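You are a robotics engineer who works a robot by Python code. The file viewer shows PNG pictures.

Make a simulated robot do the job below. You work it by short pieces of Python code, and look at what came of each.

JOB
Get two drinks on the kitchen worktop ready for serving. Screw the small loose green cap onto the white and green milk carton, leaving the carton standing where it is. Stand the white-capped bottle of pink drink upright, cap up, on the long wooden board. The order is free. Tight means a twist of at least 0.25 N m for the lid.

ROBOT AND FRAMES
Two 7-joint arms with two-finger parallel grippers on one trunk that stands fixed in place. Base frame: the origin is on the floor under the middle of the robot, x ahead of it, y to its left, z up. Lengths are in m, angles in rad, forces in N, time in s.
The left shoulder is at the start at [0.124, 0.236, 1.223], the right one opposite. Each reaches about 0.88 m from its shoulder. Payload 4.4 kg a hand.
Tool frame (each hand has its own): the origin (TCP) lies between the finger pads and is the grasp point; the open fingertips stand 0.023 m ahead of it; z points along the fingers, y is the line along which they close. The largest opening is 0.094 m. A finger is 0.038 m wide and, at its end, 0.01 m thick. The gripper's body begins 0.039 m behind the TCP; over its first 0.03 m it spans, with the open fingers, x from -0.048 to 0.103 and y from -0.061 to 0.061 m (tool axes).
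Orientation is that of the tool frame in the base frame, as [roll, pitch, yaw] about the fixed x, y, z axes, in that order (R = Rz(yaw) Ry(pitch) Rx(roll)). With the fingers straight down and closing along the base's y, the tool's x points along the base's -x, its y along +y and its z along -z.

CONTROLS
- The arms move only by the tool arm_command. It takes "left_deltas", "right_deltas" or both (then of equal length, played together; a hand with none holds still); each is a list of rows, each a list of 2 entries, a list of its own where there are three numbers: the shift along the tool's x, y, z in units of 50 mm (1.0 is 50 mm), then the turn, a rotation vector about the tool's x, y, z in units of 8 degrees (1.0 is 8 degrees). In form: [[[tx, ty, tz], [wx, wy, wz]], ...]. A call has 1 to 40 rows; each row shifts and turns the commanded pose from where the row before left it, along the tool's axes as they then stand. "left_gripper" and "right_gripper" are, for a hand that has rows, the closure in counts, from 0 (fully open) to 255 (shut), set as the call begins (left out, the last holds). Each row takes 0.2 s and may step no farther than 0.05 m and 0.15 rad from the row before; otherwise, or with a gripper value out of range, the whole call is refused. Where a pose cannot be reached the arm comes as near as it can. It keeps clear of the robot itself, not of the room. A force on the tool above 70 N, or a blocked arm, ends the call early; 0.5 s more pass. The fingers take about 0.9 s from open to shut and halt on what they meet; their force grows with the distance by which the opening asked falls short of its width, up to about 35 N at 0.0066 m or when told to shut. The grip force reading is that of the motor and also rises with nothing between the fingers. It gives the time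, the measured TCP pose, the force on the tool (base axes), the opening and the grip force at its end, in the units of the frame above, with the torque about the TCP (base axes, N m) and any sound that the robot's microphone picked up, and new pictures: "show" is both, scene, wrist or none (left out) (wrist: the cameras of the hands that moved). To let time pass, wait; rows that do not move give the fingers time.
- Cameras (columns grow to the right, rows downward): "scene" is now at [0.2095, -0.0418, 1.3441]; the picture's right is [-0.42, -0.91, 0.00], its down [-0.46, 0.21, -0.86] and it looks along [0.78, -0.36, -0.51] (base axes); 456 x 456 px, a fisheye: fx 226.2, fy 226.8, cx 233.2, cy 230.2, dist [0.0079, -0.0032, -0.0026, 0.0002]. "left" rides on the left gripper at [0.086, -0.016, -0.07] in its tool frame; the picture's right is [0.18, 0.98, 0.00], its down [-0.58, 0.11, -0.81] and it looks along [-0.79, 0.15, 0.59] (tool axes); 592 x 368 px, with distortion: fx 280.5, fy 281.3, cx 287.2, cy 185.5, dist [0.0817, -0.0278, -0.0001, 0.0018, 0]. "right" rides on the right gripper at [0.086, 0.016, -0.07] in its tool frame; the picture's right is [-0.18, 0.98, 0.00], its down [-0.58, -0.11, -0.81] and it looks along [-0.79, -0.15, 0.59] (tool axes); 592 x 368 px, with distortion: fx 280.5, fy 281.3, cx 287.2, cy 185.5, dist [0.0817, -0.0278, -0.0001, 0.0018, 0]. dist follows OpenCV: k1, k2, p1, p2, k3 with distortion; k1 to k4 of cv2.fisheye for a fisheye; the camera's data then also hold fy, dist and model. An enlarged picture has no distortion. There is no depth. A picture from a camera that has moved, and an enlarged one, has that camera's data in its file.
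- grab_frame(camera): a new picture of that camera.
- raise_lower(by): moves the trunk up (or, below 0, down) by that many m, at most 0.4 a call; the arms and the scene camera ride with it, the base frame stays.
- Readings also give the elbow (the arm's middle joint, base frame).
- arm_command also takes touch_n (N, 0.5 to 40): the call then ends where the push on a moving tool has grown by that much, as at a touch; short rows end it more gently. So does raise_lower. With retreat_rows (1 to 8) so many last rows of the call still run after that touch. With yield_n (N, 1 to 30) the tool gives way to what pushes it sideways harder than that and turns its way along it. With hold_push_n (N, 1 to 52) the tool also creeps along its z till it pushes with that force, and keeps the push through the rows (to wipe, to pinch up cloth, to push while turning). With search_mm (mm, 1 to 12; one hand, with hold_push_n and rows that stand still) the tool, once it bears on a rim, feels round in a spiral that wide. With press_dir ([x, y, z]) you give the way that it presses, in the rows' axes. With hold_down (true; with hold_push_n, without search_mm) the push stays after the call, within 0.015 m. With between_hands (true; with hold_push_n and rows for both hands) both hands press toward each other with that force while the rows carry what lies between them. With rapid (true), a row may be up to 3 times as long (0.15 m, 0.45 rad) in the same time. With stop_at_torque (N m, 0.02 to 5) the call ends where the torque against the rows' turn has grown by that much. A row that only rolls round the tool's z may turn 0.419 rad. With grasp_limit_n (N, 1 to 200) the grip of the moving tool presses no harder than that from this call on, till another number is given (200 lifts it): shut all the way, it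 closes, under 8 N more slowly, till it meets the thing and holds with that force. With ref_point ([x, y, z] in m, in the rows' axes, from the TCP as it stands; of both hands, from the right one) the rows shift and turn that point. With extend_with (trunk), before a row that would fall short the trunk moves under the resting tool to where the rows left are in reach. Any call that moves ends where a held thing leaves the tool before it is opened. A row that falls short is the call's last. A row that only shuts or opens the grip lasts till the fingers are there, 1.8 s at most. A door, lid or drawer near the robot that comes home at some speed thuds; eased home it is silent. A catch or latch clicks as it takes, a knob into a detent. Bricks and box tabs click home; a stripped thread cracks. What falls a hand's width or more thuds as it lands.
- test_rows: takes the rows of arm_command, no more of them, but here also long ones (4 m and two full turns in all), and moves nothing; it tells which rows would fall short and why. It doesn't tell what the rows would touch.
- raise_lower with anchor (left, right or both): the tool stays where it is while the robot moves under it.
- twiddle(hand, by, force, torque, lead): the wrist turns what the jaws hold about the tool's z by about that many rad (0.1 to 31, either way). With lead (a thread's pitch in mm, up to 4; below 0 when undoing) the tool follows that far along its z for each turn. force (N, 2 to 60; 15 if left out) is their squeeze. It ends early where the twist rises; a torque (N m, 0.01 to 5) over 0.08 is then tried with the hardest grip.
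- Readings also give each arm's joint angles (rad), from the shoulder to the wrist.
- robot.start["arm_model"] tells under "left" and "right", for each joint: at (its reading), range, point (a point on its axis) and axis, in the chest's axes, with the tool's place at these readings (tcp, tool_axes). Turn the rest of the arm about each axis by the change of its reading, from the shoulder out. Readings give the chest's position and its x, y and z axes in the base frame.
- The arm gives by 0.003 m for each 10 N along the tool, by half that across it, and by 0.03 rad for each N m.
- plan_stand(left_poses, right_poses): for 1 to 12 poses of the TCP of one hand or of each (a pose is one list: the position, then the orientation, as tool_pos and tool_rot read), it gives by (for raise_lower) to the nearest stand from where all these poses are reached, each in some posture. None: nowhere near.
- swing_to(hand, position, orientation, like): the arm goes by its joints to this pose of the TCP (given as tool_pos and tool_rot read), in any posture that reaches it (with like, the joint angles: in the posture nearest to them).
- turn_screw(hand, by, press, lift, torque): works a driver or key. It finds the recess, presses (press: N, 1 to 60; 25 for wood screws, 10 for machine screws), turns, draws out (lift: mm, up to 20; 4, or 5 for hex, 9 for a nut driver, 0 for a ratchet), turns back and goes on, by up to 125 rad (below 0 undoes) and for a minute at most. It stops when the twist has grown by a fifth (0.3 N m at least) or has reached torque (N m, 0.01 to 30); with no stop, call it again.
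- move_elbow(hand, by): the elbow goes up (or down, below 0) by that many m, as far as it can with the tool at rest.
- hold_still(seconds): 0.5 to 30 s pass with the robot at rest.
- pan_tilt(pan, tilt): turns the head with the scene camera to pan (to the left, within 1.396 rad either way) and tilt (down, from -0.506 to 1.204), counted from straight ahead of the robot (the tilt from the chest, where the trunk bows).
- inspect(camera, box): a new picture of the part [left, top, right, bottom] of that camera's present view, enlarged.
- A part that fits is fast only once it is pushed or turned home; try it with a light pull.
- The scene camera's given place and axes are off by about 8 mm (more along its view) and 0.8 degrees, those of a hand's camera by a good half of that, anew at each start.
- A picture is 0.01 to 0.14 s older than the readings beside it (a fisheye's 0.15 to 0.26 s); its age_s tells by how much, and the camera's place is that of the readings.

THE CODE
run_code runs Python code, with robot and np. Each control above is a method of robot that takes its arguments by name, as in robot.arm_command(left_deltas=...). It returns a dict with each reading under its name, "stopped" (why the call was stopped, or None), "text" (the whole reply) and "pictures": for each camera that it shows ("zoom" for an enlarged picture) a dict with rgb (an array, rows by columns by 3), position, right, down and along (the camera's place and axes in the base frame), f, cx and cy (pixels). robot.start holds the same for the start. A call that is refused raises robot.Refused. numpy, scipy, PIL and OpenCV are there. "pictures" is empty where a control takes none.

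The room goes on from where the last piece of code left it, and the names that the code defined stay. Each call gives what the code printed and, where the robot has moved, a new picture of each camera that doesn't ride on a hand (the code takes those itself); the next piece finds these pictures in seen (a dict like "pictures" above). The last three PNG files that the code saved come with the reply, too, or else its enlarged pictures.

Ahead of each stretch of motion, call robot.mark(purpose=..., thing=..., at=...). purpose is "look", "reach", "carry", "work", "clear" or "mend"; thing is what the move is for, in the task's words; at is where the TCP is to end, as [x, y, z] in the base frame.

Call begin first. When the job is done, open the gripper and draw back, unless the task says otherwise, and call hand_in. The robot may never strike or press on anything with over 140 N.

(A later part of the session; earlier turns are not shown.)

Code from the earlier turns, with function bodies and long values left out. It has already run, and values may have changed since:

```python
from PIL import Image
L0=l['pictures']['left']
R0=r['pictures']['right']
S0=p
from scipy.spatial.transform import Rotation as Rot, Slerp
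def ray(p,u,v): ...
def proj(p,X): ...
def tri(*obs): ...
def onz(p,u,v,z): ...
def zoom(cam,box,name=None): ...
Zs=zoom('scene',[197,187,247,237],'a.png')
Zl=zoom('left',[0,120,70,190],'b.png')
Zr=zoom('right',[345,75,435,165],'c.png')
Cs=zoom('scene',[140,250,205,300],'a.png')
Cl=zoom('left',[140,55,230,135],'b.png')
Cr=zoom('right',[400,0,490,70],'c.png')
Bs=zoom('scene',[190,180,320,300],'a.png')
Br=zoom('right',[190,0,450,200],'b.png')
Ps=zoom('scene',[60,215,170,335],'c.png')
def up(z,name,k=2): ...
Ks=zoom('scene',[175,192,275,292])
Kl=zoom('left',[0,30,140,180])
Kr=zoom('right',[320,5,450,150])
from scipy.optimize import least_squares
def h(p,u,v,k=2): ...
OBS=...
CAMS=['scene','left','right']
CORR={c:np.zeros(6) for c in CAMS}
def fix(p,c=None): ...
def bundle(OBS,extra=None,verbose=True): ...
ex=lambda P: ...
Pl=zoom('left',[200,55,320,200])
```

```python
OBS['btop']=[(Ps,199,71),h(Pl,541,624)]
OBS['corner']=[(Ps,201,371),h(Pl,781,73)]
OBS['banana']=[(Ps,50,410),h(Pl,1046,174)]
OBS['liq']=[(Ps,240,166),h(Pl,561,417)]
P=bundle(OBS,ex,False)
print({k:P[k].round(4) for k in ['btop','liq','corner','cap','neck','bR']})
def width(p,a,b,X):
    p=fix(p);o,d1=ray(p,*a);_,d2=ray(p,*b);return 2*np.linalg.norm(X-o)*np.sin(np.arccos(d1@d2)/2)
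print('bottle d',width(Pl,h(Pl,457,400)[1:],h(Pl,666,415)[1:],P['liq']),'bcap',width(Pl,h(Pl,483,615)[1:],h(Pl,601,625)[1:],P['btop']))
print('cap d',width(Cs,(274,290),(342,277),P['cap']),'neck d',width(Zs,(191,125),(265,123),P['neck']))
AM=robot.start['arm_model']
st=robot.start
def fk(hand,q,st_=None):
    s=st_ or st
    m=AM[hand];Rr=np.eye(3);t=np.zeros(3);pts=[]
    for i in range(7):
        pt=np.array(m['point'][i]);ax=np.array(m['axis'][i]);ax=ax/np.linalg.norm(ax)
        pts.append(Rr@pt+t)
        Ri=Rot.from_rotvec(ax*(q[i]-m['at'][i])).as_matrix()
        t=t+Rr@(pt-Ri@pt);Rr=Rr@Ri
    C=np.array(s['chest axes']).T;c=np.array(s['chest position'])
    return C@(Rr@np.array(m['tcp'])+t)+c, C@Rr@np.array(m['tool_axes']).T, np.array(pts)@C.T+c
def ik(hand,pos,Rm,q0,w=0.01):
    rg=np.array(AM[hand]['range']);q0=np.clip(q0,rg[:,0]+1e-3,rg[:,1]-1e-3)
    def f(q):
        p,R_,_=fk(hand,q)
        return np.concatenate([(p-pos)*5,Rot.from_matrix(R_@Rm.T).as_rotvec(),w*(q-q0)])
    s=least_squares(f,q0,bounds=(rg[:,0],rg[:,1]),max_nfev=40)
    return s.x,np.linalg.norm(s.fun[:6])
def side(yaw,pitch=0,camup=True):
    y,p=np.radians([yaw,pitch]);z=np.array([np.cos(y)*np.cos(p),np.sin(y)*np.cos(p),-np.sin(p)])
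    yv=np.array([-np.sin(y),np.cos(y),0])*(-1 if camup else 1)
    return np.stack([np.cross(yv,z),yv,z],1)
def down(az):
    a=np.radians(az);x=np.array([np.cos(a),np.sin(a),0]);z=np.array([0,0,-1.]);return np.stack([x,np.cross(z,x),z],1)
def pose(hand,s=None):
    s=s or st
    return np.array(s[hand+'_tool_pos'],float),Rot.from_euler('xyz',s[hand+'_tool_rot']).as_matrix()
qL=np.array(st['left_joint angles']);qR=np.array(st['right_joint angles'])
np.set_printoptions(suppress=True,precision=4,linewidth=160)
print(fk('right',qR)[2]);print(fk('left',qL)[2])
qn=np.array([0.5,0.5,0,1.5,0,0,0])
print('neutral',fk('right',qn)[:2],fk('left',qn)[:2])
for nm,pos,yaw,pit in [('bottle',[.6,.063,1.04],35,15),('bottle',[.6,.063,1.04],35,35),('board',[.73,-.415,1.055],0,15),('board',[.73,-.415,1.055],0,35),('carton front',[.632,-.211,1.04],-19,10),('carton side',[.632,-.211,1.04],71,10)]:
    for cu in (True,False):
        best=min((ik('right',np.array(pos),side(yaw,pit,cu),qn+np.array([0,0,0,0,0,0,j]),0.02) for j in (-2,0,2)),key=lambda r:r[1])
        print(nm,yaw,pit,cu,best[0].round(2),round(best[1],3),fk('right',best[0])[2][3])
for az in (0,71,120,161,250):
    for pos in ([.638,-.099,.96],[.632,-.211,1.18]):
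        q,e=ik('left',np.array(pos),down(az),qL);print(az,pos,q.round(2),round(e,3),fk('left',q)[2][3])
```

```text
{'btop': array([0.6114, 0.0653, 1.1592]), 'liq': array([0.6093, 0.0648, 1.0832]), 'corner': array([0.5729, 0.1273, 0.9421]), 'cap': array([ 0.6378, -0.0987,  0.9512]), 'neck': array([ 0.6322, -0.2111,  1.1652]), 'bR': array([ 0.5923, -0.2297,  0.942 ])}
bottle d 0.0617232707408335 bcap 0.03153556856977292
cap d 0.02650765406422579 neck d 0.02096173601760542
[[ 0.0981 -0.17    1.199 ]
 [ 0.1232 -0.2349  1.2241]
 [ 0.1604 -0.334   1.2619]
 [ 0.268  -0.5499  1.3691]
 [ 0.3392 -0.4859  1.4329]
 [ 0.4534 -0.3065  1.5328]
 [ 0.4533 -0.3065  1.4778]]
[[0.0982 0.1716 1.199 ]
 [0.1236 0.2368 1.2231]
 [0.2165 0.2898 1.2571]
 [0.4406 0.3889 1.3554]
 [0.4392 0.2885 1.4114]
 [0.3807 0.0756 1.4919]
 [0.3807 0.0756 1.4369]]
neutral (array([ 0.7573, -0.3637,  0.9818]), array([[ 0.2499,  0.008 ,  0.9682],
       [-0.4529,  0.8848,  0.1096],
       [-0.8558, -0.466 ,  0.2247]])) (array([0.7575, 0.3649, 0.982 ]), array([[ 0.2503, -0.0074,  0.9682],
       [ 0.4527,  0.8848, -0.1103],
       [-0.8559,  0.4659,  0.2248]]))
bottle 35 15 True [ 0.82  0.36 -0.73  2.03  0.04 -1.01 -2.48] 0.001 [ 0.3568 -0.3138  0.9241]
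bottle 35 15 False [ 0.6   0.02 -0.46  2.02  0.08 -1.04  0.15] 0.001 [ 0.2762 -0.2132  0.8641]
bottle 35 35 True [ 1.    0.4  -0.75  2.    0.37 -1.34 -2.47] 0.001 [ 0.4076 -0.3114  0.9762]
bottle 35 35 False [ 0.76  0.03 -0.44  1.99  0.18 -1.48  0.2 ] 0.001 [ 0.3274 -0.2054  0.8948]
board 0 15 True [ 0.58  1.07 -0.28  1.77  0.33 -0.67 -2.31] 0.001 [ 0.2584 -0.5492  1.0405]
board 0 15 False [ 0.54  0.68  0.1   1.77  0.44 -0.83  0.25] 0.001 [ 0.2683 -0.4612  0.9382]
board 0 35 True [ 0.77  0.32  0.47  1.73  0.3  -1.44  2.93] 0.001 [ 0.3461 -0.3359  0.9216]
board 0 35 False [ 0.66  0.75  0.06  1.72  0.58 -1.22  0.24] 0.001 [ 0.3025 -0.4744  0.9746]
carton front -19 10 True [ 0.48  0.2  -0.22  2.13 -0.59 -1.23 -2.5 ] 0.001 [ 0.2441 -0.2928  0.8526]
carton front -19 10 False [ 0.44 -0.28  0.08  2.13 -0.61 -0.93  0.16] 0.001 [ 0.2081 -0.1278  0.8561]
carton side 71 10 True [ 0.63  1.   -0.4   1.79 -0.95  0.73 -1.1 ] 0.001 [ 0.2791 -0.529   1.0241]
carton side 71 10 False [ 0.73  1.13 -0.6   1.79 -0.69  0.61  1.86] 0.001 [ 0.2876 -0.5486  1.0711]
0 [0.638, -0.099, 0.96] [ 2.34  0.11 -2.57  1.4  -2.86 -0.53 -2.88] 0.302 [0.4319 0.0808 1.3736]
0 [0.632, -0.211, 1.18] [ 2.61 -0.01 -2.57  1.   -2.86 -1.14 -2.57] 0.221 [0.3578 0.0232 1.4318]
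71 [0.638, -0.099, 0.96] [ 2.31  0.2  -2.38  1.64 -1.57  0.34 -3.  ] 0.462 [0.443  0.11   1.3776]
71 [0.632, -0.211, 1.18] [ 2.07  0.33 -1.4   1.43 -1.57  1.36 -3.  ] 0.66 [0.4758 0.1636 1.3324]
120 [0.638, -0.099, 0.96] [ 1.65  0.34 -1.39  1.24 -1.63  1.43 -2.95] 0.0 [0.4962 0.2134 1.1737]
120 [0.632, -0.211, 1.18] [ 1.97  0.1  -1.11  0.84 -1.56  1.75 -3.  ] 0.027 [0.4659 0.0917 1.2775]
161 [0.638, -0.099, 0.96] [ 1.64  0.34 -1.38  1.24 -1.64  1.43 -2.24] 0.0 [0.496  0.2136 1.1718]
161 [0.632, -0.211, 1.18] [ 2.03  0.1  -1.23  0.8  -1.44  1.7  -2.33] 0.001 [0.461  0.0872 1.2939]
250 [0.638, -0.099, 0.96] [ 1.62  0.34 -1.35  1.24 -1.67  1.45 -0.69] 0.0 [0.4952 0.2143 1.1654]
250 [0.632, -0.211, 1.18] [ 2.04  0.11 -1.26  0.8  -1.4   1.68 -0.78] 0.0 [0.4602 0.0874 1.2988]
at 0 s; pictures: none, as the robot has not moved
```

```python
Pr=zoom('right',[520,0,592,65]);Pr['cam']='right';up(Pr,'a.png')
Gs=zoom('scene',[270,0,400,130]);Gs['cam']='scene';up(Gs,'b.png')
def to_rows(p0,R0_,path):
    rows=[];p,Rm=p0,R0_
    for p2,R2 in path:
        rows.append([(Rm.T@(p2-p)/0.05).tolist(),(Rot.from_matrix(Rm.T@R2).as_rotvec()/np.radians(8)).tolist()]);p,Rm=p2,R2
    return rows
from math import comb
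def bez(pts,t):
    n=len(pts)-1;return sum(comb(n,i)*t**i*(1-t)**(n-i)*np.array(p,float) for i,p in enumerate(pts))
def sample(fun,dp=0.03,dr=0.12,ease=(True,True)):
    ts=np.linspace(0,1,401);ps=[fun(t) for t in ts]
    c=np.concatenate([[0],np.cumsum([max(np.linalg.norm(b[0]-a[0])/dp,Rot.from_matrix(a[1].T@b[1]).magnitude()/dr,1e-9) for a,b in zip(ps,ps[1:])])])
    n=1
    while True:
        w=np.ones(n)
        for i in range(n):
            if ease[0]: w[i]=min(w[i],(i+1)/3)
            if ease[1]: w[i]=min(w[i],(n-i)/3.5)
        if w.sum()>=c[-1]: break
        n+=1
    return [fun(float(np.interp(s,c,ts))) for s in np.cumsum(w)/w.sum()*c[-1]]
def slerp(A,B,t): return A@Rot.from_rotvec(Rot.from_matrix(A.T@B).as_rotvec()*np.clip(t,0,1)).as_matrix()
def eul(Rm): return Rot.from_matrix(Rm).as_euler('xyz').tolist()
p0,Rr0=pose('right')
for yaw in (30,45):
    Rg=side(yaw,8,False);g=np.array([.607,.064,1.062]);pre=g-0.09*Rg[:,2]
    path=sample(lambda t:(bez([p0,[.45,-.2,1.15],pre-0.08*Rg[:,2],pre],t),slerp(Rr0,Rg,t/0.85)))
    print(len(path),robot.test_rows(right_deltas=to_rows(p0,Rr0,path))['text'])
    q=qR.copy()
    for i,(p,Rm) in enumerate(path):
        q,e=ik('right',p,Rm,q,0.03)
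        if i%3==0 or i==len(path)-1: print(i,p,q.round(2),round(e,3),fk('right',q)[2][3])
    q1,e=ik('right',pre,Rg,np.array([.8,.5,-.7,2,0,-1,0.5]));print('target',q1,e)
    for t in np.linspace(0,1,9):
        p,Rm,pts=fk('right',qR+(q1-qR)*t);print(round(t,2),p,Rm[:,2],pts[3])
```

```text
19 right hand would fall short: row 9, 10, 11, 12, 13, 14, 15, 16, 17 (row 9: joint 4, 6 at its end (1 is at the shoulder); short by 0.02 m and 0.07 rad; another posture of the arm reaches the last pose; with extend_with the robot looks for a place from which the rows are in reach)
0 [ 0.4534 -0.3027  1.3628] [ 1.97  1.59 -1.01  1.98 -0.96  1.97 -2.14] 0.0 [ 0.2654 -0.5519  1.3671]
3 [ 0.453  -0.2632  1.2946] [ 1.88  1.63 -1.01  2.22 -1.11  1.66 -2.1 ] 0.0 [ 0.2551 -0.5621  1.3533]
6 [ 0.4547 -0.2088  1.2246] [ 1.77  1.58 -1.04  2.46 -1.43  1.37 -1.93] 0.0 [ 0.2756 -0.5591  1.3376]
9 [ 0.4607 -0.1445  1.1639] [ 1.05  0.77 -0.3   2.51 -2.09  2.01 -2.03] 0.098 [ 0.404  -0.4375  1.0607]
12 [ 0.4745 -0.0733  1.1151] [ 0.75  0.31 -0.39  2.51 -2.86  1.84 -2.57] 0.124 [ 0.3387 -0.3081  0.9081]
15 [ 0.4988 -0.0132  1.0859] [ 0.45  0.15 -0.37  2.44 -2.86  1.2  -3.  ] 0.188 [ 0.2303 -0.2746  0.8454]
18 [0.5298 0.0194 1.0745] [ 0.5   0.15 -0.41  2.3  -2.86  1.06 -3.  ] 0.213 [ 0.2489 -0.2698  0.8519]
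target [ 0.6509  0.3434 -0.689   2.313  -0.1468 -1.1293  0.6423] 5.144460384218822e-05
0.0 [ 0.453  -0.3065  1.3708] [-0.0018 -0.0001 -1.    ] [ 0.268  -0.5499  1.3691]
0.12 [ 0.4813 -0.1991  1.3118] [-0.0896  0.3352 -0.9379] [ 0.3248 -0.5295  1.3414]
0.25 [ 0.482  -0.1014  1.2714] [-0.2271  0.6519 -0.7235] [ 0.3727 -0.5075  1.2948]
0.38 [ 0.4748 -0.0246  1.2542] [-0.2974  0.8793 -0.372 ] [ 0.4067 -0.4838  1.2329]
0.5 [0.4775 0.0249 1.2504] [-0.207   0.9781  0.0208] [ 0.4231 -0.458   1.1607]
0.62 [0.4966 0.0472 1.2414] [0.0578 0.9475 0.3144] [ 0.4201 -0.4297  1.084 ]
0.75 [0.5236 0.048  1.2102] [0.4155 0.8211 0.3913] [ 0.3975 -0.3981  1.0091]
0.88 [0.5405 0.0359 1.1515] [0.7259 0.6525 0.2175] [ 0.3572 -0.3626  0.9419]
1.0 [0.5298 0.0194 1.0745] [ 0.8576  0.4952 -0.1392] [ 0.3029 -0.3229  0.8873]
19 right hand would fall short: row 9, 10, 11, 12, 13, 14, 15, 16 (row 9: joint 4 at its end (1 is at the shoulder); short by 0.006 m and 0.017 rad; another posture of the arm reaches the last pose; with extend_with the robot looks for a place from which the rows are in reach)
0 [ 0.4534 -0.3028  1.3627] [ 1.97  1.59 -1.01  1.98 -0.96  1.97 -2.14] 0.0 [ 0.2652 -0.5521  1.367 ]
3 [ 0.4542 -0.2642  1.2938] [ 1.86  1.64 -1.01  2.21 -1.1   1.64 -2.15] 0.0 [ 0.2512 -0.5643  1.3516]
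6 [ 0.4596 -0.2125  1.2219] [ 1.73  1.62 -1.04  2.44 -1.4   1.28 -2.06] 0.0 [ 0.2614 -0.5666  1.3339]
9 [ 0.4718 -0.1513  1.1587] [ 0.94  0.87 -0.24  2.51 -2.02  1.76 -2.17] 0.053 [ 0.3693 -0.4779  1.0571]
12 [ 0.4914 -0.0887  1.1124] [ 0.6   0.09 -0.11  2.51 -2.69  1.77 -3.  ] 0.038 [ 0.2818 -0.2489  0.8657]
15 [ 0.5167 -0.0353  1.0856] [ 0.49  0.3  -0.36  2.4  -2.71  1.08 -3.  ] 0.0 [ 0.2485 -0.3276  0.8611]
18 [0.544  0.001  1.0745] [ 0.54  0.28 -0.43  2.27 -2.76  0.96 -3.  ] 0.0 [ 0.2667 -0.3123  0.8656]
target [ 0.7081  0.57   -0.6487  2.2818  0.2342 -0.8473  0.5847] 4.963049514974856e-05
0.0 [ 0.453  -0.3065  1.3708] [-0.0018 -0.0001 -1.    ] [ 0.268  -0.5499  1.3691]
0.12 [ 0.4719 -0.2103  1.3199] [-0.1206  0.332  -0.9356] [ 0.3155 -0.5347  1.3439]
0.25 [ 0.4707 -0.1243  1.288 ] [-0.2742  0.6362 -0.7211] [ 0.3564 -0.519   1.3039]
0.38 [ 0.4678 -0.0574  1.2758] [-0.3497  0.8556 -0.3815] [ 0.387  -0.5029  1.2514]
0.5 [ 0.4778 -0.0138  1.2717] [-0.2663  0.9638 -0.0135] [ 0.4045 -0.4859  1.1897]
0.62 [0.5034 0.0079 1.2579] [-0.0215  0.9669  0.2542] [ 0.407  -0.4675  1.1226]
0.75 [0.5344 0.013  1.22  ] [0.3036 0.8966 0.3223] [ 0.3937 -0.4471  1.0543]
0.88 [0.5532 0.0087 1.1555] [0.5818 0.7955 0.1692] [ 0.3652 -0.424   0.9892]
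1.0 [0.544  0.001  1.0745] [ 0.7002  0.7002 -0.1392] [ 0.323  -0.3976  0.9311]
at 0 s; pictures: scene, a.png, b.png
```

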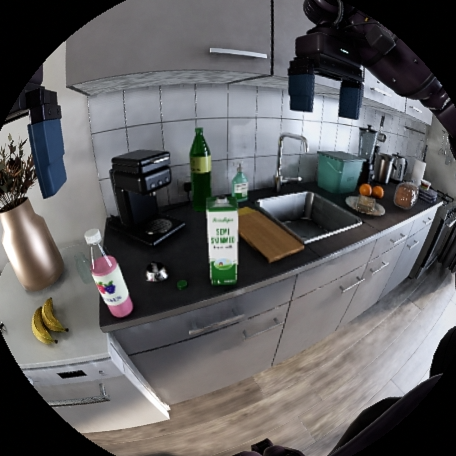

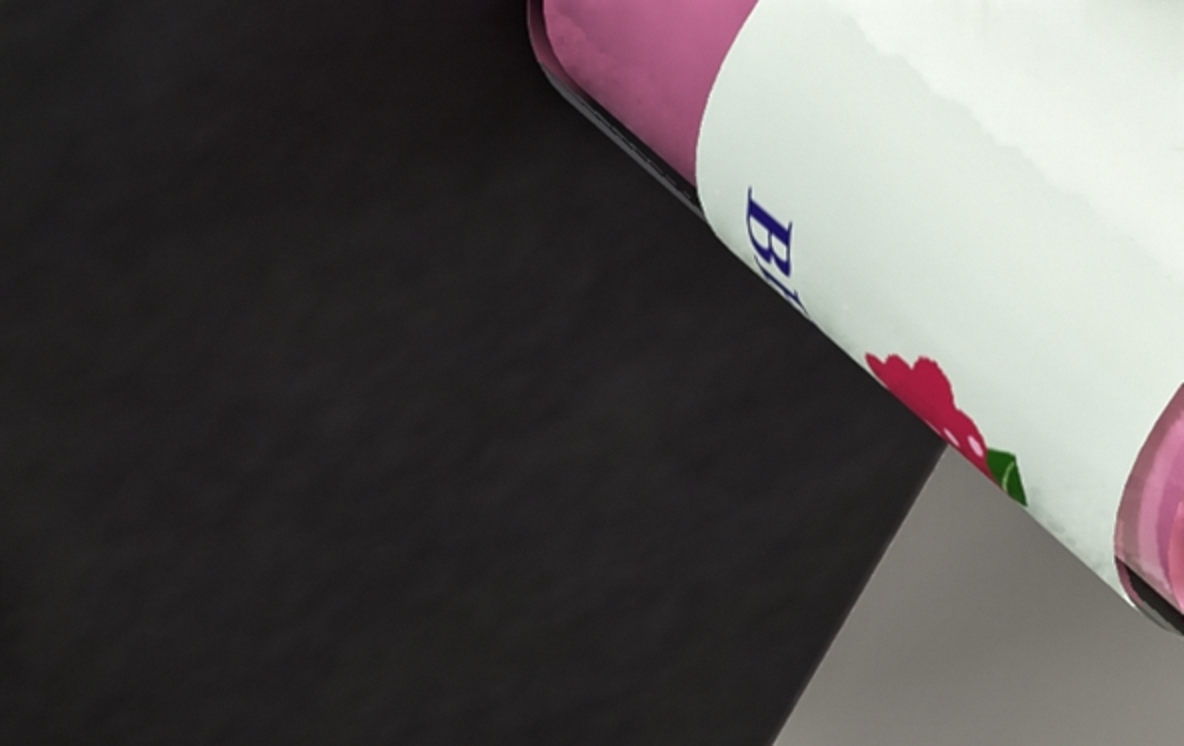

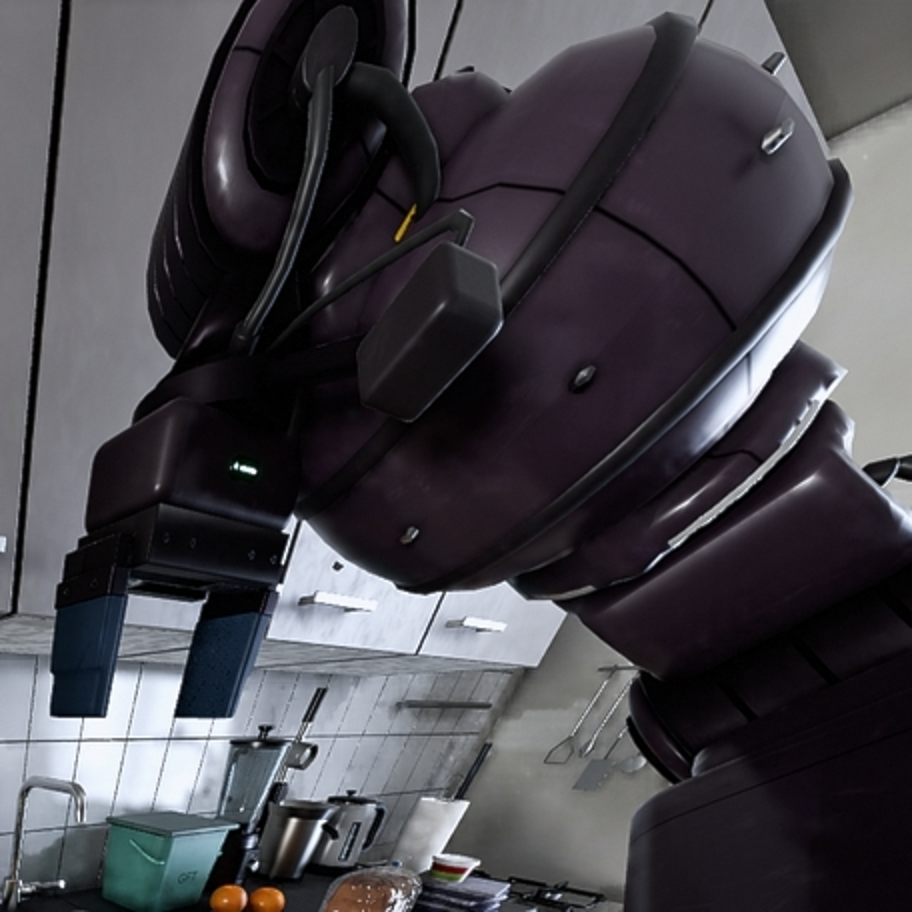

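```python
sil=[h(Pr,706,222),h(Pr,1128,598),h(Pl,461,385),h(Pl,485,205),h(Pl,672,230),h(Pl,667,395),(Ps,323,245),(Ps,294,160),(Ps,195,203),(Ps,234,279)]
def f(x):
    r=[]
    for p,u,v in sil:
        o,d=ray(fix(p),u,v);d2=d[:2]/np.linalg.norm(d[:2]);w=x[:2]-o[:2];r.append(abs(w[0]*d2[1]-w[1]*d2[0])-x[2])
    return r
s=least_squares(f,[.61,.065,.031]);print(s.x,s.fun)
BOT=s.x
def hand_pts(p,Rm):
    L=[[x,y,z] for x in(-.048,.04) for y in(-.061,.061) for z in(-.039,-.1)]+[[x,y,.023] for x in(-.019,.019) for y in(-.057,.057)]+[[.11,y,z] for y in(-.035,.035) for z in (-.05,-.1)]
    return np.array(L)@Rm.T+p
def dcyl(X,c,r,zt):
    X=np.atleast_2d(X);a=np.maximum(np.linalg.norm(X[:,:2]-c,axis=1)-r,0);b=np.maximum(X[:,2]-zt,0);return np.hypot(a,b).min()
LH=hand_pts(*pose('left'))
Rg=side(42,6,False);g=np.array([BOT[0],BOT[1],1.064])-0.004*Rg[:,2];pre=g-0.10*Rg[:,2]+[0,0,.005]
for seed in ([.8,.5,-.7,2,0,-1,0.5],[.7,1.0,-.7,2,0.4,-.6,0.5]):
    q1,e=ik('right',pre,Rg,np.array(seed));print('target',pre,q1,e)
    for t in np.linspace(0,1,11):
        p,Rm,pts=fk('right',qR+(q1-qR)*t);H=hand_pts(p,Rm);FA=np.linspace(pts[3],pts[5],10)
        print(round(t,2),p,'carton',round(dcyl(H,P['neck'][:2],.046,1.165),3),'fore',round(dcyl(FA,P['neck'][:2],.046,1.165),3),'bottle',round(dcyl(H,BOT[:2],.031,1.16),3),'left',np.linalg.norm(H[:,None]-LH[None],axis=2).min().round(3))
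for nm,(u,v) in dict(a=(224,95),b=(87,128),c=(174,308),d=(277,290)).items(): print(nm,onz(fix(Br),u,v,.955))
```

```text
[0.6121 0.0653 0.0312] [ 0.0002  0.     -0.0005  0.001  -0.0003  0.0002 -0.001   0.0003  0.0003 -0.0002]
target [ 0.5353 -0.0039  1.0799] [ 0.6674  0.5358 -0.6339  2.3207  0.144  -0.8818  0.6029] 3.605454737366473e-05
0.0 [ 0.453  -0.3065  1.3708] carton 0.218 fore 0.397 bottle 0.366 left 0.261
0.1 [ 0.4712 -0.2279  1.3266] carton 0.174 fore 0.335 bottle 0.279 left 0.188
0.2 [ 0.4731 -0.1544  1.2935] carton 0.149 fore 0.273 bottle 0.21 left 0.131
0.3 [ 0.4679 -0.0913  1.2744] carton 0.145 fore 0.216 bottle 0.16 left 0.091
0.4 [ 0.4652 -0.0424  1.2671] carton 0.117 fore 0.164 bottle 0.126 left 0.068
0.5 [ 0.4717 -0.009   1.2642] carton 0.108 fore 0.125 bottle 0.103 left 0.027
0.6 [0.4887 0.0094 1.2564] carton 0.115 fore 0.107 bottle 0.087 left 0.039
0.7 [0.512  0.0156 1.2355] carton 0.078 fore 0.117 bottle 0.049 left 0.074
0.8 [0.5334 0.013  1.1973] carton 0.054 fore 0.141 bottle 0.038 left 0.117
0.9 [0.5436 0.0055 1.1433] carton 0.079 fore 0.166 bottle 0.05 left 0.169
1.0 [ 0.5353 -0.0039  1.0799] carton 0.114 fore 0.192 bottle 0.066 left 0.175
target [ 0.5353 -0.0039  1.0799] [ 0.6958  0.5741 -0.6672  2.322   0.1186 -0.8751  0.6688] 0.00011281150313748091
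0.0 [ 0.453  -0.3065  1.3708] carton 0.218 fore 0.397 bottle 0.366 left 0.261
0.1 [ 0.4714 -0.2294  1.3269] carton 0.175 fore 0.335 bottle 0.28 left 0.189
0.2 [ 0.4741 -0.157   1.2936] carton 0.149 fore 0.275 bottle 0.211 left 0.135
0.3 [ 0.4697 -0.0945  1.274 ] carton 0.145 fore 0.217 bottle 0.16 left 0.092
0.4 [ 0.4675 -0.0457  1.2655] carton 0.114 fore 0.166 bottle 0.124 left 0.07
0.5 [ 0.4737 -0.0118  1.2615] carton 0.104 fore 0.126 bottle 0.1 left 0.03
0.6 [0.4899 0.0075 1.2531] carton 0.111 fore 0.107 bottle 0.083 left 0.042
0.7 [0.5121 0.0146 1.2323] carton 0.076 fore 0.116 bottle 0.047 left 0.075
0.8 [0.5328 0.0128 1.195 ] carton 0.054 fore 0.139 bottle 0.04 left 0.117
0.9 [0.5429 0.0056 1.1422] carton 0.079 fore 0.165 bottle 0.051 left 0.169
1.0 [ 0.5353 -0.0039  1.0799] carton 0.114 fore 0.191 bottle 0.066 left 0.175
a [ 0.6248 -0.3506  0.955 ]
b [ 0.6336 -0.4879  0.955 ]
c [ 0.9083 -0.4773  0.955 ]
d [ 0.897  -0.3341  0.955 ]
at 0 s; pictures: none, as the robot has not moved
```

```python
def swing_eval(pre,Rm_,seed):
    q1,e=ik('right',np.array(pre),Rm_,np.array(seed));out=[]
    for t in np.linspace(0,1,21):
        p,Rm,pts=fk('right',qR+(q1-qR)*t);H=hand_pts(p,Rm);FA=np.linspace(pts[3],pts[5],10)
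        out.append([dcyl(H,P['neck'][:2],.046,1.165),dcyl(FA,P['neck'][:2],.046,1.165),dcyl(H,BOT[:2],.031,1.16),np.linalg.norm(H[:,None]-LH[None],axis=2).min()])
    return q1.round(2),round(e,3),np.min(out,0).round(3)
for pre,yaw,pit in [([.50,-.04,1.08],42,6),([.50,-.06,1.08],48,6),([.49,-.08,1.09],50,8),([.51,-.05,1.075],48,6),([.49,-.06,1.075],45,6),([.48,-.09,1.09],50,6)]:
    print(pre,yaw,pit,swing_eval(pre,side(yaw,pit,False),[.7,.7,-.7,2.3,0.2,-.8,0.7]))
```

```text
[0.5, -0.04, 1.08] 42 6 (array([ 0.62,  0.69, -0.65,  2.45,  0.11, -0.87,  0.73]), np.float64(0.0), array([0.049, 0.121, 0.073, 0.033]))
[0.5, -0.06, 1.08] 48 6 (array([ 0.62,  0.83, -0.63,  2.45,  0.25, -0.7 ,  0.71]), np.float64(0.0), array([0.029, 0.116, 0.088, 0.051]))
[0.49, -0.08, 1.09] 50 8 (array([ 0.63,  0.95, -0.6 ,  2.49,  0.36, -0.67,  0.72]), np.float64(0.0), array([0.025, 0.127, 0.107, 0.06 ]))
[0.51, -0.05, 1.075] 48 6 (array([ 0.64,  0.8 , -0.65,  2.41,  0.24, -0.7 ,  0.71]), np.float64(0.0), array([0.027, 0.11 , 0.078, 0.051]))
[0.49, -0.06, 1.075] 45 6 (array([ 0.58,  0.79, -0.63,  2.48,  0.17, -0.77,  0.72]), np.float64(0.0), array([0.04 , 0.119, 0.088, 0.046]))
[0.48, -0.09, 1.09] 50 6 (array([ 0.55,  0.94, -0.54,  2.51,  0.37, -0.63,  0.67]), np.float64(0.0), array([0.029, 0.129, 0.115, 0.066]))
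at 0 s; pictures: none, as the robot has not moved
```

```python
for pre,yaw,pit in [([.49,-.15,1.15],55,6),([.49,-.2,1.18],55,6),([.50,-.12,1.18],50,8),([.50,-.10,1.16],45,8),([.50,-.14,1.2],45,10),([.47,-.15,1.15],60,6)]:
    print(pre,yaw,pit,swing_eval(pre,side(yaw,pit,False),[.8,1.0,-.6,2.3,0.2,-.6,0.7]))
Rg=side(42,6,False);g=np.array([BOT[0],BOT[1],1.064])-0.004*Rg[:,2];pre=g-0.08*Rg[:,2]
from scipy.spatial.transform import RotationSpline
def ori(t,mid):
    yw=bez([0,mid,mid,42],t);pt=bez([90,45,0,6],t);return side(yw,pt,False)
for mid in (70,90,110):
    path=sample(lambda t:(bez([p0,[.43,-.25,1.2],[.45,-.12,1.09],pre],t),ori(t,mid)),0.035,0.14)
    r=robot.test_rows(right_deltas=to_rows(p0,Rr0,path));print(mid,len(path),r)
    q=qR.copy()
    for i,(p,Rm) in enumerate(path):
        q,e=ik('right',p,Rm,q,0.03)
        if i%3==0 or i==len(path)-1: print(i,p,q.round(2),round(e,3),fk('right',q)[2][3])
```

```text
[0.49, -0.15, 1.15] 55 6 (array([ 0.66,  1.38, -0.51,  2.49,  0.53, -0.3 ,  0.91]), np.float64(0.0), array([0.019, 0.165, 0.176, 0.114]))
[0.49, -0.2, 1.18] 55 6 (array([ 0.51,  1.62, -0.34,  2.46,  0.55, -0.07,  1.03]), np.float64(0.0), array([0.038, 0.2  , 0.224, 0.151]))
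[0.5, -0.12, 1.18] 50 8 (array([ 0.72,  1.1 , -0.36,  2.51,  0.74, -0.71,  0.67]), np.float64(0.002), array([0.037, 0.174, 0.149, 0.08 ]))
[0.5, -0.1, 1.16] 45 8 (array([ 0.57,  0.36, -0.09,  2.51,  0.72, -1.25,  0.11]), np.float64(0.025), array([0.041, 0.159, 0.111, 0.02 ]))
[0.5, -0.14, 1.2] 45 10 (array([ 0.66,  0.73, -0.05,  2.51,  0.91, -1.14,  0.35]), np.float64(0.031), array([0.037, 0.19 , 0.157, 0.045]))
[0.47, -0.15, 1.15] 60 6 (array([ 0.64,  1.44, -0.51,  2.51,  0.64, -0.19,  0.81]), np.float64(0.001), array([0.031, 0.172, 0.192, 0.123]))
70 20 {'stopped': None, 'text': 'right hand would fall short: row 12, 13, 14, 15 (row 12: joint 4 at its end (1 is at the shoulder); short by 0.033 m and 0.14 rad; another posture of the arm reaches the last pose; with extend_with the robot looks for a place from which the rows are in reach)', 'right hand would fall short': 'row 12, 13, 14, 15 (row 12: joint 4 at its end (1 is at the shoulder); short by 0.033 m and 0.14 rad; another posture of the arm reaches the last pose; with extend_with the robot looks for a place from which the rows are in reach)', 'pictures': {}}
0 [ 0.4528 -0.3053  1.3662] [ 1.98  1.59 -1.01  1.97 -0.96  1.99 -2.18] 0.0 [ 0.2649 -0.552   1.3675]
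3 [ 0.4477 -0.2876  1.3214] [ 1.88  1.69 -0.97  2.18 -1.07  1.7  -2.45] 0.0 [ 0.2326 -0.5699  1.3543]
6 [ 0.4447 -0.2593  1.2671] [ 1.75  1.83 -0.98  2.38 -1.17  1.24 -2.72] 0.0 [ 0.1854 -0.5856  1.3433]
9 [ 0.4472 -0.2167  1.2071] [ 1.29  1.87 -0.79  2.51 -1.31  0.69 -2.93] 0.01 [ 0.1724 -0.5925  1.3276]
12 [ 0.4637 -0.1483  1.1411] [ 0.55  1.08 -0.16  2.51 -1.86  0.87 -2.96] 0.019 [ 0.2502 -0.5548  1.0439]
15 [ 0.5004 -0.0659  1.0932] [ 0.52  0.66 -0.39  2.42 -2.4   0.8  -2.95] 0.0 [ 0.262  -0.4456  0.9224]
18 [0.5442 0.0017 1.0739] [ 0.55  0.33 -0.48  2.27 -2.84  0.89 -2.9 ] 0.0 [ 0.2706 -0.3284  0.8712]
19 [0.5501 0.0094 1.0728] [ 0.53  0.23 -0.45  2.25 -2.86  0.93 -2.98] 0.001 [ 0.2607 -0.2953  0.8598]
90 22 {'stopped': None, 'text': 'right hand would fall short: row 9, 13, 14, 15, 16, 17, 20, 21 (row 9: joint 7 at its end (1 is at the shoulder); short by 0.006 m and 0.035 rad; another posture of the arm reaches the last pose; with extend_with the robot looks for a place from which the rows are in reach)', 'right hand would fall short': 'row 9, 13, 14, 15, 16, 17, 20, 21 (row 9: joint 7 at its end (1 is at the shoulder); short by 0.006 m and 0.035 rad; another posture of the arm reaches the last pose; with extend_with the robot looks for a place from which the rows are in reach)', 'pictures': {}}
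0 [ 0.4529 -0.3056  1.3672] [ 1.98  1.59 -1.01  1.97 -0.96  1.99 -2.18] 0.0 [ 0.2655 -0.5516  1.3677]
3 [ 0.4486 -0.2916  1.3306] [ 1.89  1.67 -0.96  2.13 -1.04  1.76 -2.48] 0.0 [ 0.2394 -0.567   1.3558]
6 [ 0.4453 -0.2701  1.2861] [ 1.77  1.8  -0.96  2.3  -1.08  1.39 -2.82] 0.0 [ 0.1978 -0.5827  1.3448]
9 [ 0.445  -0.2391  1.2361] [ 0.79  1.51  0.01  2.37 -1.23  1.3  -3.  ] 0.003 [ 0.2347 -0.5977  1.2178]
12 [ 0.4522 -0.1892  1.1769] [ 0.73  0.66  0.21  2.47 -1.58  1.72 -3.  ] 0.139 [ 0.329  -0.4462  0.971 ]
15 [ 0.4773 -0.1128  1.1169] [ 1.34  1.49 -1.32  2.42 -2.39 -0.01 -2.43] 0.005 [ 0.2965 -0.5696  1.2487]
18 [ 0.5218 -0.0303  1.081 ] [ 0.81  0.9  -0.79  2.34 -2.86  0.54 -2.33] 0.001 [ 0.3325 -0.4862  1.0175]
21 [0.5501 0.0094 1.0728] [ 0.53  0.23 -0.45  2.25 -2.86  0.92 -2.98] 0.002 [ 0.2617 -0.297   0.8605]
110 24 {'stopped': None, 'text': 'right hand would fall short: row 12, 13, 14, 15, 16, 17, 18, 19, 20, 23, 24 (row 12: joint 6, 7 at its end (1 is at the shoulder); short by 0.021 m and 0.14 rad; another posture of the arm reaches the last pose; with extend_with the robot looks for a place from which the rows are in reach)', 'right hand would fall short': 'row 12, 13, 14, 15, 16, 17, 18, 19, 20, 23, 24 (row 12: joint 6, 7 at its end (1 is at the shoulder); short by 0.021 m and 0.14 rad; another posture of the arm reaches the last pose; with extend_with the robot looks for a place from which the rows are in reach)', 'pictures': {}}
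0 [ 0.453  -0.3058  1.3677] [ 1.98  1.59 -1.01  1.96 -0.96  1.99 -2.18] 0.0 [ 0.2658 -0.5514  1.3678]
3 [ 0.4491 -0.2937  1.3357] [ 1.89  1.66 -0.96  2.11 -1.03  1.79 -2.51] 0.0 [ 0.2431 -0.5654  1.3565]
6 [ 0.4459 -0.2757  1.2965] [ 1.78  1.77 -0.94  2.24 -1.04  1.47 -2.9 ] 0.0 [ 0.2062 -0.5806  1.3454]
9 [ 0.4446 -0.2503  1.2527] [ 0.91  1.2   0.12  2.3  -1.24  1.74 -3.  ] 0.002 [ 0.3096 -0.5582  1.1438]
12 [ 0.4481 -0.2109  1.2002] [ 0.87  0.58  0.31  2.37 -1.36  2.01 -3.  ] 0.167 [ 0.3736 -0.4088  0.9867]
15 [ 0.4664 -0.1406  1.1353] [ 0.78  0.18  0.29  2.4  -1.55  2.01 -3.  ] 0.414 [ 0.347  -0.2816  0.9097]
18 [ 0.5041 -0.0592  1.0906] [ 1.09  1.21 -1.09  2.31 -2.85  0.09 -2.12] 0.001 [ 0.3411 -0.538   1.1477]
21 [ 0.5399 -0.0041  1.0749] [ 0.71  0.63 -0.66  2.28 -2.86  0.72 -2.55] 0.002 [ 0.3211 -0.4185  0.9427]
23 [0.5501 0.0094 1.0728] [ 0.53  0.23 -0.45  2.25 -2.86  0.92 -2.98] 0.002 [ 0.2618 -0.2971  0.8605]
at 0 s; pictures: scene
```

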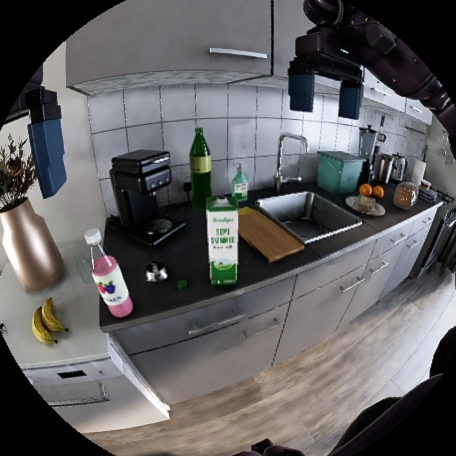

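```python
Sf=fix(S0)
w=onz(Sf,*h(S0,322,652,3)[1:],.94);print('wall',w,onz(Sf,*h(S0,760,572,3)[1:],.94))
o,d=ray(Sf,*h(S0,263,287,3)[1:]);b=o+d*(w[0]-o[0])/d[0];print('cab back',b)
o,d=ray(Sf,*h(S0,198,262,3)[1:]);print('cab front',o+d*(b[2]-o[2])/d[2],o+d*(b[1]-o[1])/d[1])
def ss(t,a=0,b=1):
    t=np.clip((t-a)/(b-a),0,1);return t*t*(3-2*t)
above=np.array([BOT[0],BOT[1],1.215])
pathA=sample(lambda t:(bez([p0,[.54,-.15,1.33],above+[-.01,-.02,.06],above],t),slerp(Rr0,down(180),t)),0.035)
gB=np.array([BOT[0],BOT[1],1.162]);dst=np.array([.725,-.413,1.19])
def carry(t,a=gB,az0=180):
    return bez([a,a+[0,0,.07],[.46,.02,1.21],[.44,-.22,1.21],[.50,-.43,1.22],dst+[-.03,0,.05],dst],t),down(az0+(105-az0)*ss(t,.05,.95))
pathB=sample(carry,0.03)
KC=np.mean([P[k] for k in('tFR','tFL','tBR','tBL')],0);e1=(P['tFL']-P['tFR']+P['tBL']-P['tBR']+P['bL']-P['bR']);e2=P['tBR']-P['tFR']+P['tBL']-P['tFL']
print(KC,np.degrees(np.arctan2(e1[1],e1[0])),np.degrees(np.arctan2(e2[1],e2[0])))
RK=side(70.5,6,True);gK=np.array([KC[0],KC[1],1.035])-0.014*RK[:,2];preK=gK-0.07*RK[:,2]
pathC=sample(lambda t:(bez([dst,dst+[-.02,0,.08],[.58,-.40,1.22],preK-0.06*RK[:,2]+[0,0,.02],preK],t),slerp(down(105),RK,ss(t,.1,.95))),0.03)
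def sim(hand,path,q,every=3):
    for i,(p,Rm) in enumerate(path):
        q,e=ik(hand,p,Rm,q,0.03)
        if i%every==0 or i==len(path)-1: print(i,p,q.round(2),round(e,3),fk(hand,q)[2][3],'hand-carton',round(dcyl(hand_pts(p,Rm),KC[:2],.046,1.165),3),'axis-carton',np.linalg.norm(p[:2]-KC[:2]).round(3),'hand-placed',round(dcyl(hand_pts(p,Rm),dst[:2],.031,1.175),3))
    return q
q=sim('right',pathA,qR);q=sim('right',pathB,q);q=sim('right',pathC,q)
full=pathA[2::3]+[pathA[-1],(gB,down(180))]+pathB[2::3]+[pathB[-1]]+pathC[1::2]+[pathC[-1],(gK,RK)]
print(len(pathA),len(pathB),len(pathC),len(full),robot.test_rows(right_deltas=to_rows(p0,Rr0,full))['text'])
```

```text
wall [1.1805 0.1257 0.94  ] [ 1.1631 -0.5986  0.94  ]
cab back [1.1805 0.1218 1.468 ]
cab front [0.8658 0.1277 1.468 ] [0.8431 0.1218 1.464 ]
[ 0.6327 -0.2112  1.1539] 70.52754625201064 -19.800909729664305
0 [ 0.4589 -0.2972  1.369 ] [ 1.99  1.55 -1.02  1.94 -0.95  2.   -2.12] 0.0 [ 0.2769 -0.5451  1.3702] hand-carton 0.212 axis-carton 0.194 hand-placed 0.281
3 [ 0.4991 -0.2167  1.347 ] [ 2.    1.33 -1.07  1.9  -1.01  1.92 -1.99] 0.0 [ 0.3452 -0.4976  1.3755] hand-carton 0.178 axis-carton 0.134 hand-placed 0.264
6 [ 0.5394 -0.1246  1.3193] [ 2.02  1.08 -1.14  1.79 -1.1   1.84 -1.89] 0.0 [ 0.4082 -0.4278  1.375 ] hand-carton 0.136 axis-carton 0.127 hand-placed 0.282
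9 [ 0.5755 -0.0328  1.2856] [ 2.03  0.84 -1.2   1.62 -1.19  1.77 -1.86] 0.0 [ 0.4526 -0.347   1.366 ] hand-carton 0.127 axis-carton 0.187 hand-placed 0.329
12 [0.6055 0.0487 1.2385] [ 2.02  0.61 -1.26  1.43 -1.27  1.71 -1.87] 0.0 [ 0.4775 -0.269   1.3447] hand-carton 0.165 axis-carton 0.261 hand-placed 0.388
14 [0.6121 0.0653 1.215 ] [ 2.    0.57 -1.28  1.39 -1.29  1.67 -1.87] 0.0 [ 0.4824 -0.2536  1.3328] hand-carton 0.176 axis-carton 0.277 hand-placed 0.399
0 [0.6108 0.0648 1.1717] [ 1.94  0.56 -1.31  1.44 -1.34  1.61 -1.84] 0.0 [ 0.4879 -0.259   1.3113] hand-carton 0.173 axis-carton 0.277 hand-placed 0.393
3 [0.5597 0.0233 1.2061] [ 1.97  0.72 -1.27  1.68 -1.26  1.64 -1.64] 0.0 [ 0.4737 -0.3114  1.336 ] hand-carton 0.141 axis-carton 0.246 hand-placed 0.367
6 [ 0.5188 -0.0543  1.2126] [ 1.95  0.95 -1.25  1.94 -1.21  1.62 -1.42] 0.0 [ 0.4424 -0.3916  1.3457] hand-carton 0.105 axis-carton 0.194 hand-placed 0.316
9 [ 0.5031 -0.141   1.2148] [ 1.91  1.19 -1.24  2.08 -1.17  1.62 -1.31] 0.0 [ 0.3911 -0.4681  1.3468] hand-carton 0.098 axis-carton 0.147 hand-placed 0.267
12 [ 0.5106 -0.2288  1.2168] [ 1.87  1.41 -1.26  2.09 -1.17  1.64 -1.31] 0.0 [ 0.3319 -0.5241  1.3426] hand-carton 0.038 axis-carton 0.123 hand-placed 0.226
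15 [ 0.5425 -0.3108  1.2191] [ 1.83  1.53 -1.29  1.96 -1.21  1.67 -1.35] 0.0 [ 0.2946 -0.5497  1.337 ] hand-carton 0.043 axis-carton 0.134 hand-placed 0.141
18 [ 0.601  -0.3763  1.2202] [ 1.8   1.51 -1.33  1.7  -1.26  1.69 -1.39] 0.0 [ 0.3032 -0.5471  1.3309] hand-carton 0.085 axis-carton 0.168 hand-placed 0.051
21 [ 0.6813 -0.4103  1.2125] [ 1.79  1.35 -1.37  1.34 -1.33  1.7  -1.45] 0.0 [ 0.3546 -0.5149  1.3212] hand-carton 0.111 axis-carton 0.205 hand-placed 0.015
24 [ 0.725 -0.413  1.19 ] [ 1.78  1.23 -1.39  1.14 -1.36  1.68 -1.52] 0.0 [ 0.3888 -0.4875  1.3083] hand-carton 0.098 axis-carton 0.222 hand-placed 0.029
0 [ 0.7219 -0.4129  1.1992] [ 1.79  1.23 -1.38  1.15 -1.35  1.69 -1.52] 0.0 [ 0.3867 -0.4883  1.3122] hand-carton 0.105 axis-carton 0.221 hand-placed 0.026
3 [ 0.669  -0.4041  1.2214] [ 1.76  1.4  -1.31  1.36 -1.17  1.65 -1.38] 0.0 [ 0.3385 -0.5285  1.3181] hand-carton 0.137 axis-carton 0.196 hand-placed 0.023
6 [ 0.6346 -0.3908  1.1971] [ 1.61  1.54 -1.26  1.52 -0.88  1.41 -1.32] 0.0 [ 0.2911 -0.5622  1.3032] hand-carton 0.117 axis-carton 0.18 hand-placed 0.006
9 [ 0.6119 -0.3742  1.1619] [ 1.42  1.64 -1.23  1.65 -0.56  1.12 -1.41] 0.0 [ 0.2537 -0.5822  1.2888] hand-carton 0.098 axis-carton 0.164 hand-placed 0.032
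12 [ 0.5981 -0.3512  1.117 ] [ 1.19  1.66 -1.19  1.76 -0.16  0.88 -1.68] 0.0 [ 0.2375 -0.5923  1.2656] hand-carton 0.082 axis-carton 0.144 hand-placed 0.047
15 [ 0.5988 -0.3095  1.0581] [ 0.94  1.53 -1.09  1.8   0.21  0.74 -2.02] 0.0 [ 0.2514 -0.5922  1.2062] hand-carton 0.051 axis-carton 0.104 hand-placed 0.062
17 [ 0.6048 -0.29    1.0438] [ 0.94  1.47 -1.09  1.79  0.2   0.7  -2.04] 0.0 [ 0.2636 -0.587   1.1903] hand-carton 0.036 axis-carton 0.084 hand-placed 0.064
15 25 18 27 every row is in reach
at 0 s; pictures: scene
```

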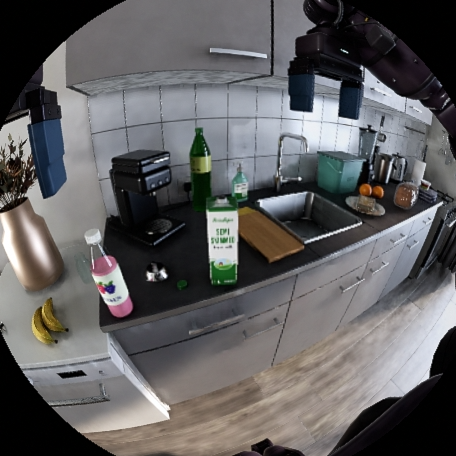

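```python
def show(r,hands=('left','right')):
    print('t',r['t'],'stopped',r['stopped'],{k:v for k,v in r.items() if 'sound' in k or 'heard' in k})
    for hd in hands:
        print(hd,*[f"{k}={r.get(hd+'_'+k)}" for k in('tool_pos','tool_rot','force','torque','width','gripper_force','joint angles','elbow')])
def go(left=None,right=None,lg=None,rg=None,**kw):
    global st
    a={}
    n=max(len(left or []),len(right or []))
    if left: a['left_deltas']=to_rows(*pose('left'),left+[left[-1]]*(n-len(left)))
    if right: a['right_deltas']=to_rows(*pose('right'),right+[right[-1]]*(n-len(right)))
    if lg is not None: a['left_gripper']=lg
    if rg is not None: a['right_gripper']=rg
    st=robot.arm_command(**a,**kw)
    for k,p in st['pictures'].items(): p['cam']=k
    show(st,[n for n,x in(('left',left),('right',right)) if x]);return st
def cnt(w): return int(round(255*(1-w/0.094)))
_z=zoom
def zoom(cam,box,name=None,k=2):
    z=_z(cam,box);z['cam']=cam
    if name: up(z,name,k)
    return z
robot.mark(purpose='reach',thing='white-capped bottle of pink drink',at=gB.tolist())
r=go(right=pathA,rg=cnt(.065),show='both');print(r['text'])
R1=r['pictures']['right'];up(R1,'a.png')
S1=zoom('scene',[50,170,170,290],'b.png')
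```

```text
t 3.5 stopped None {}
right tool_pos=[0.6103, 0.0638, 1.2158] tool_rot=[-3.141, 0.001, 3.14] force=[1.1, -0.3, 0.1] torque=[0.0, 0.0, -0.01] width=0.0649 gripper_force=0.0 joint angles=[2.016, 0.572, -1.312, 1.395, -1.271, 1.653, -1.869] elbow=[0.4816, -0.2539, 1.3402]
t: 3.5
left_tool_pos: [0.3805, 0.075, 1.3293]
left_tool_rot: [-3.141, 0.0, 3.141]
left_force: [-0.1, -0.3, 0.9]
left_torque: [-0.03, 0.03, 0.02]
left_width: 0.0938
left_gripper_force: 0.1
left_joint angles: [1.941, 0.925, -0.754, 2.129, -0.92, 1.92, -1.306]
left_elbow: [0.4417, 0.3901, 1.3557]
right_tool_pos: [0.6103, 0.0638, 1.2158]
right_tool_rot: [-3.141, 0.001, 3.14]
right_force: [1.1, -0.3, 0.1]
right_torque: [0.0, 0.0, -0.01]
right_width: 0.0649
right_gripper_force: 0.0
right_joint angles: [2.016, 0.572, -1.312, 1.395, -1.271, 1.653, -1.869]
right_elbow: [0.4816, -0.2539, 1.3402]
right joints allow a turn about the tool's z of: [5.585, -1.047]
trunk travel left (down, up): [-0.211, 0.177]
chest position: [0.0784, 0.0008, 1.203]
chest axes: [[0.9823, 0.0001, -0.1876], [-0.0001, 1.0, 0.0], [0.1876, 0.0, 0.9823]]
head pan, tilt: [-0.435, 0.536]
at 4 s; pictures: scene, a.png, b.png
```

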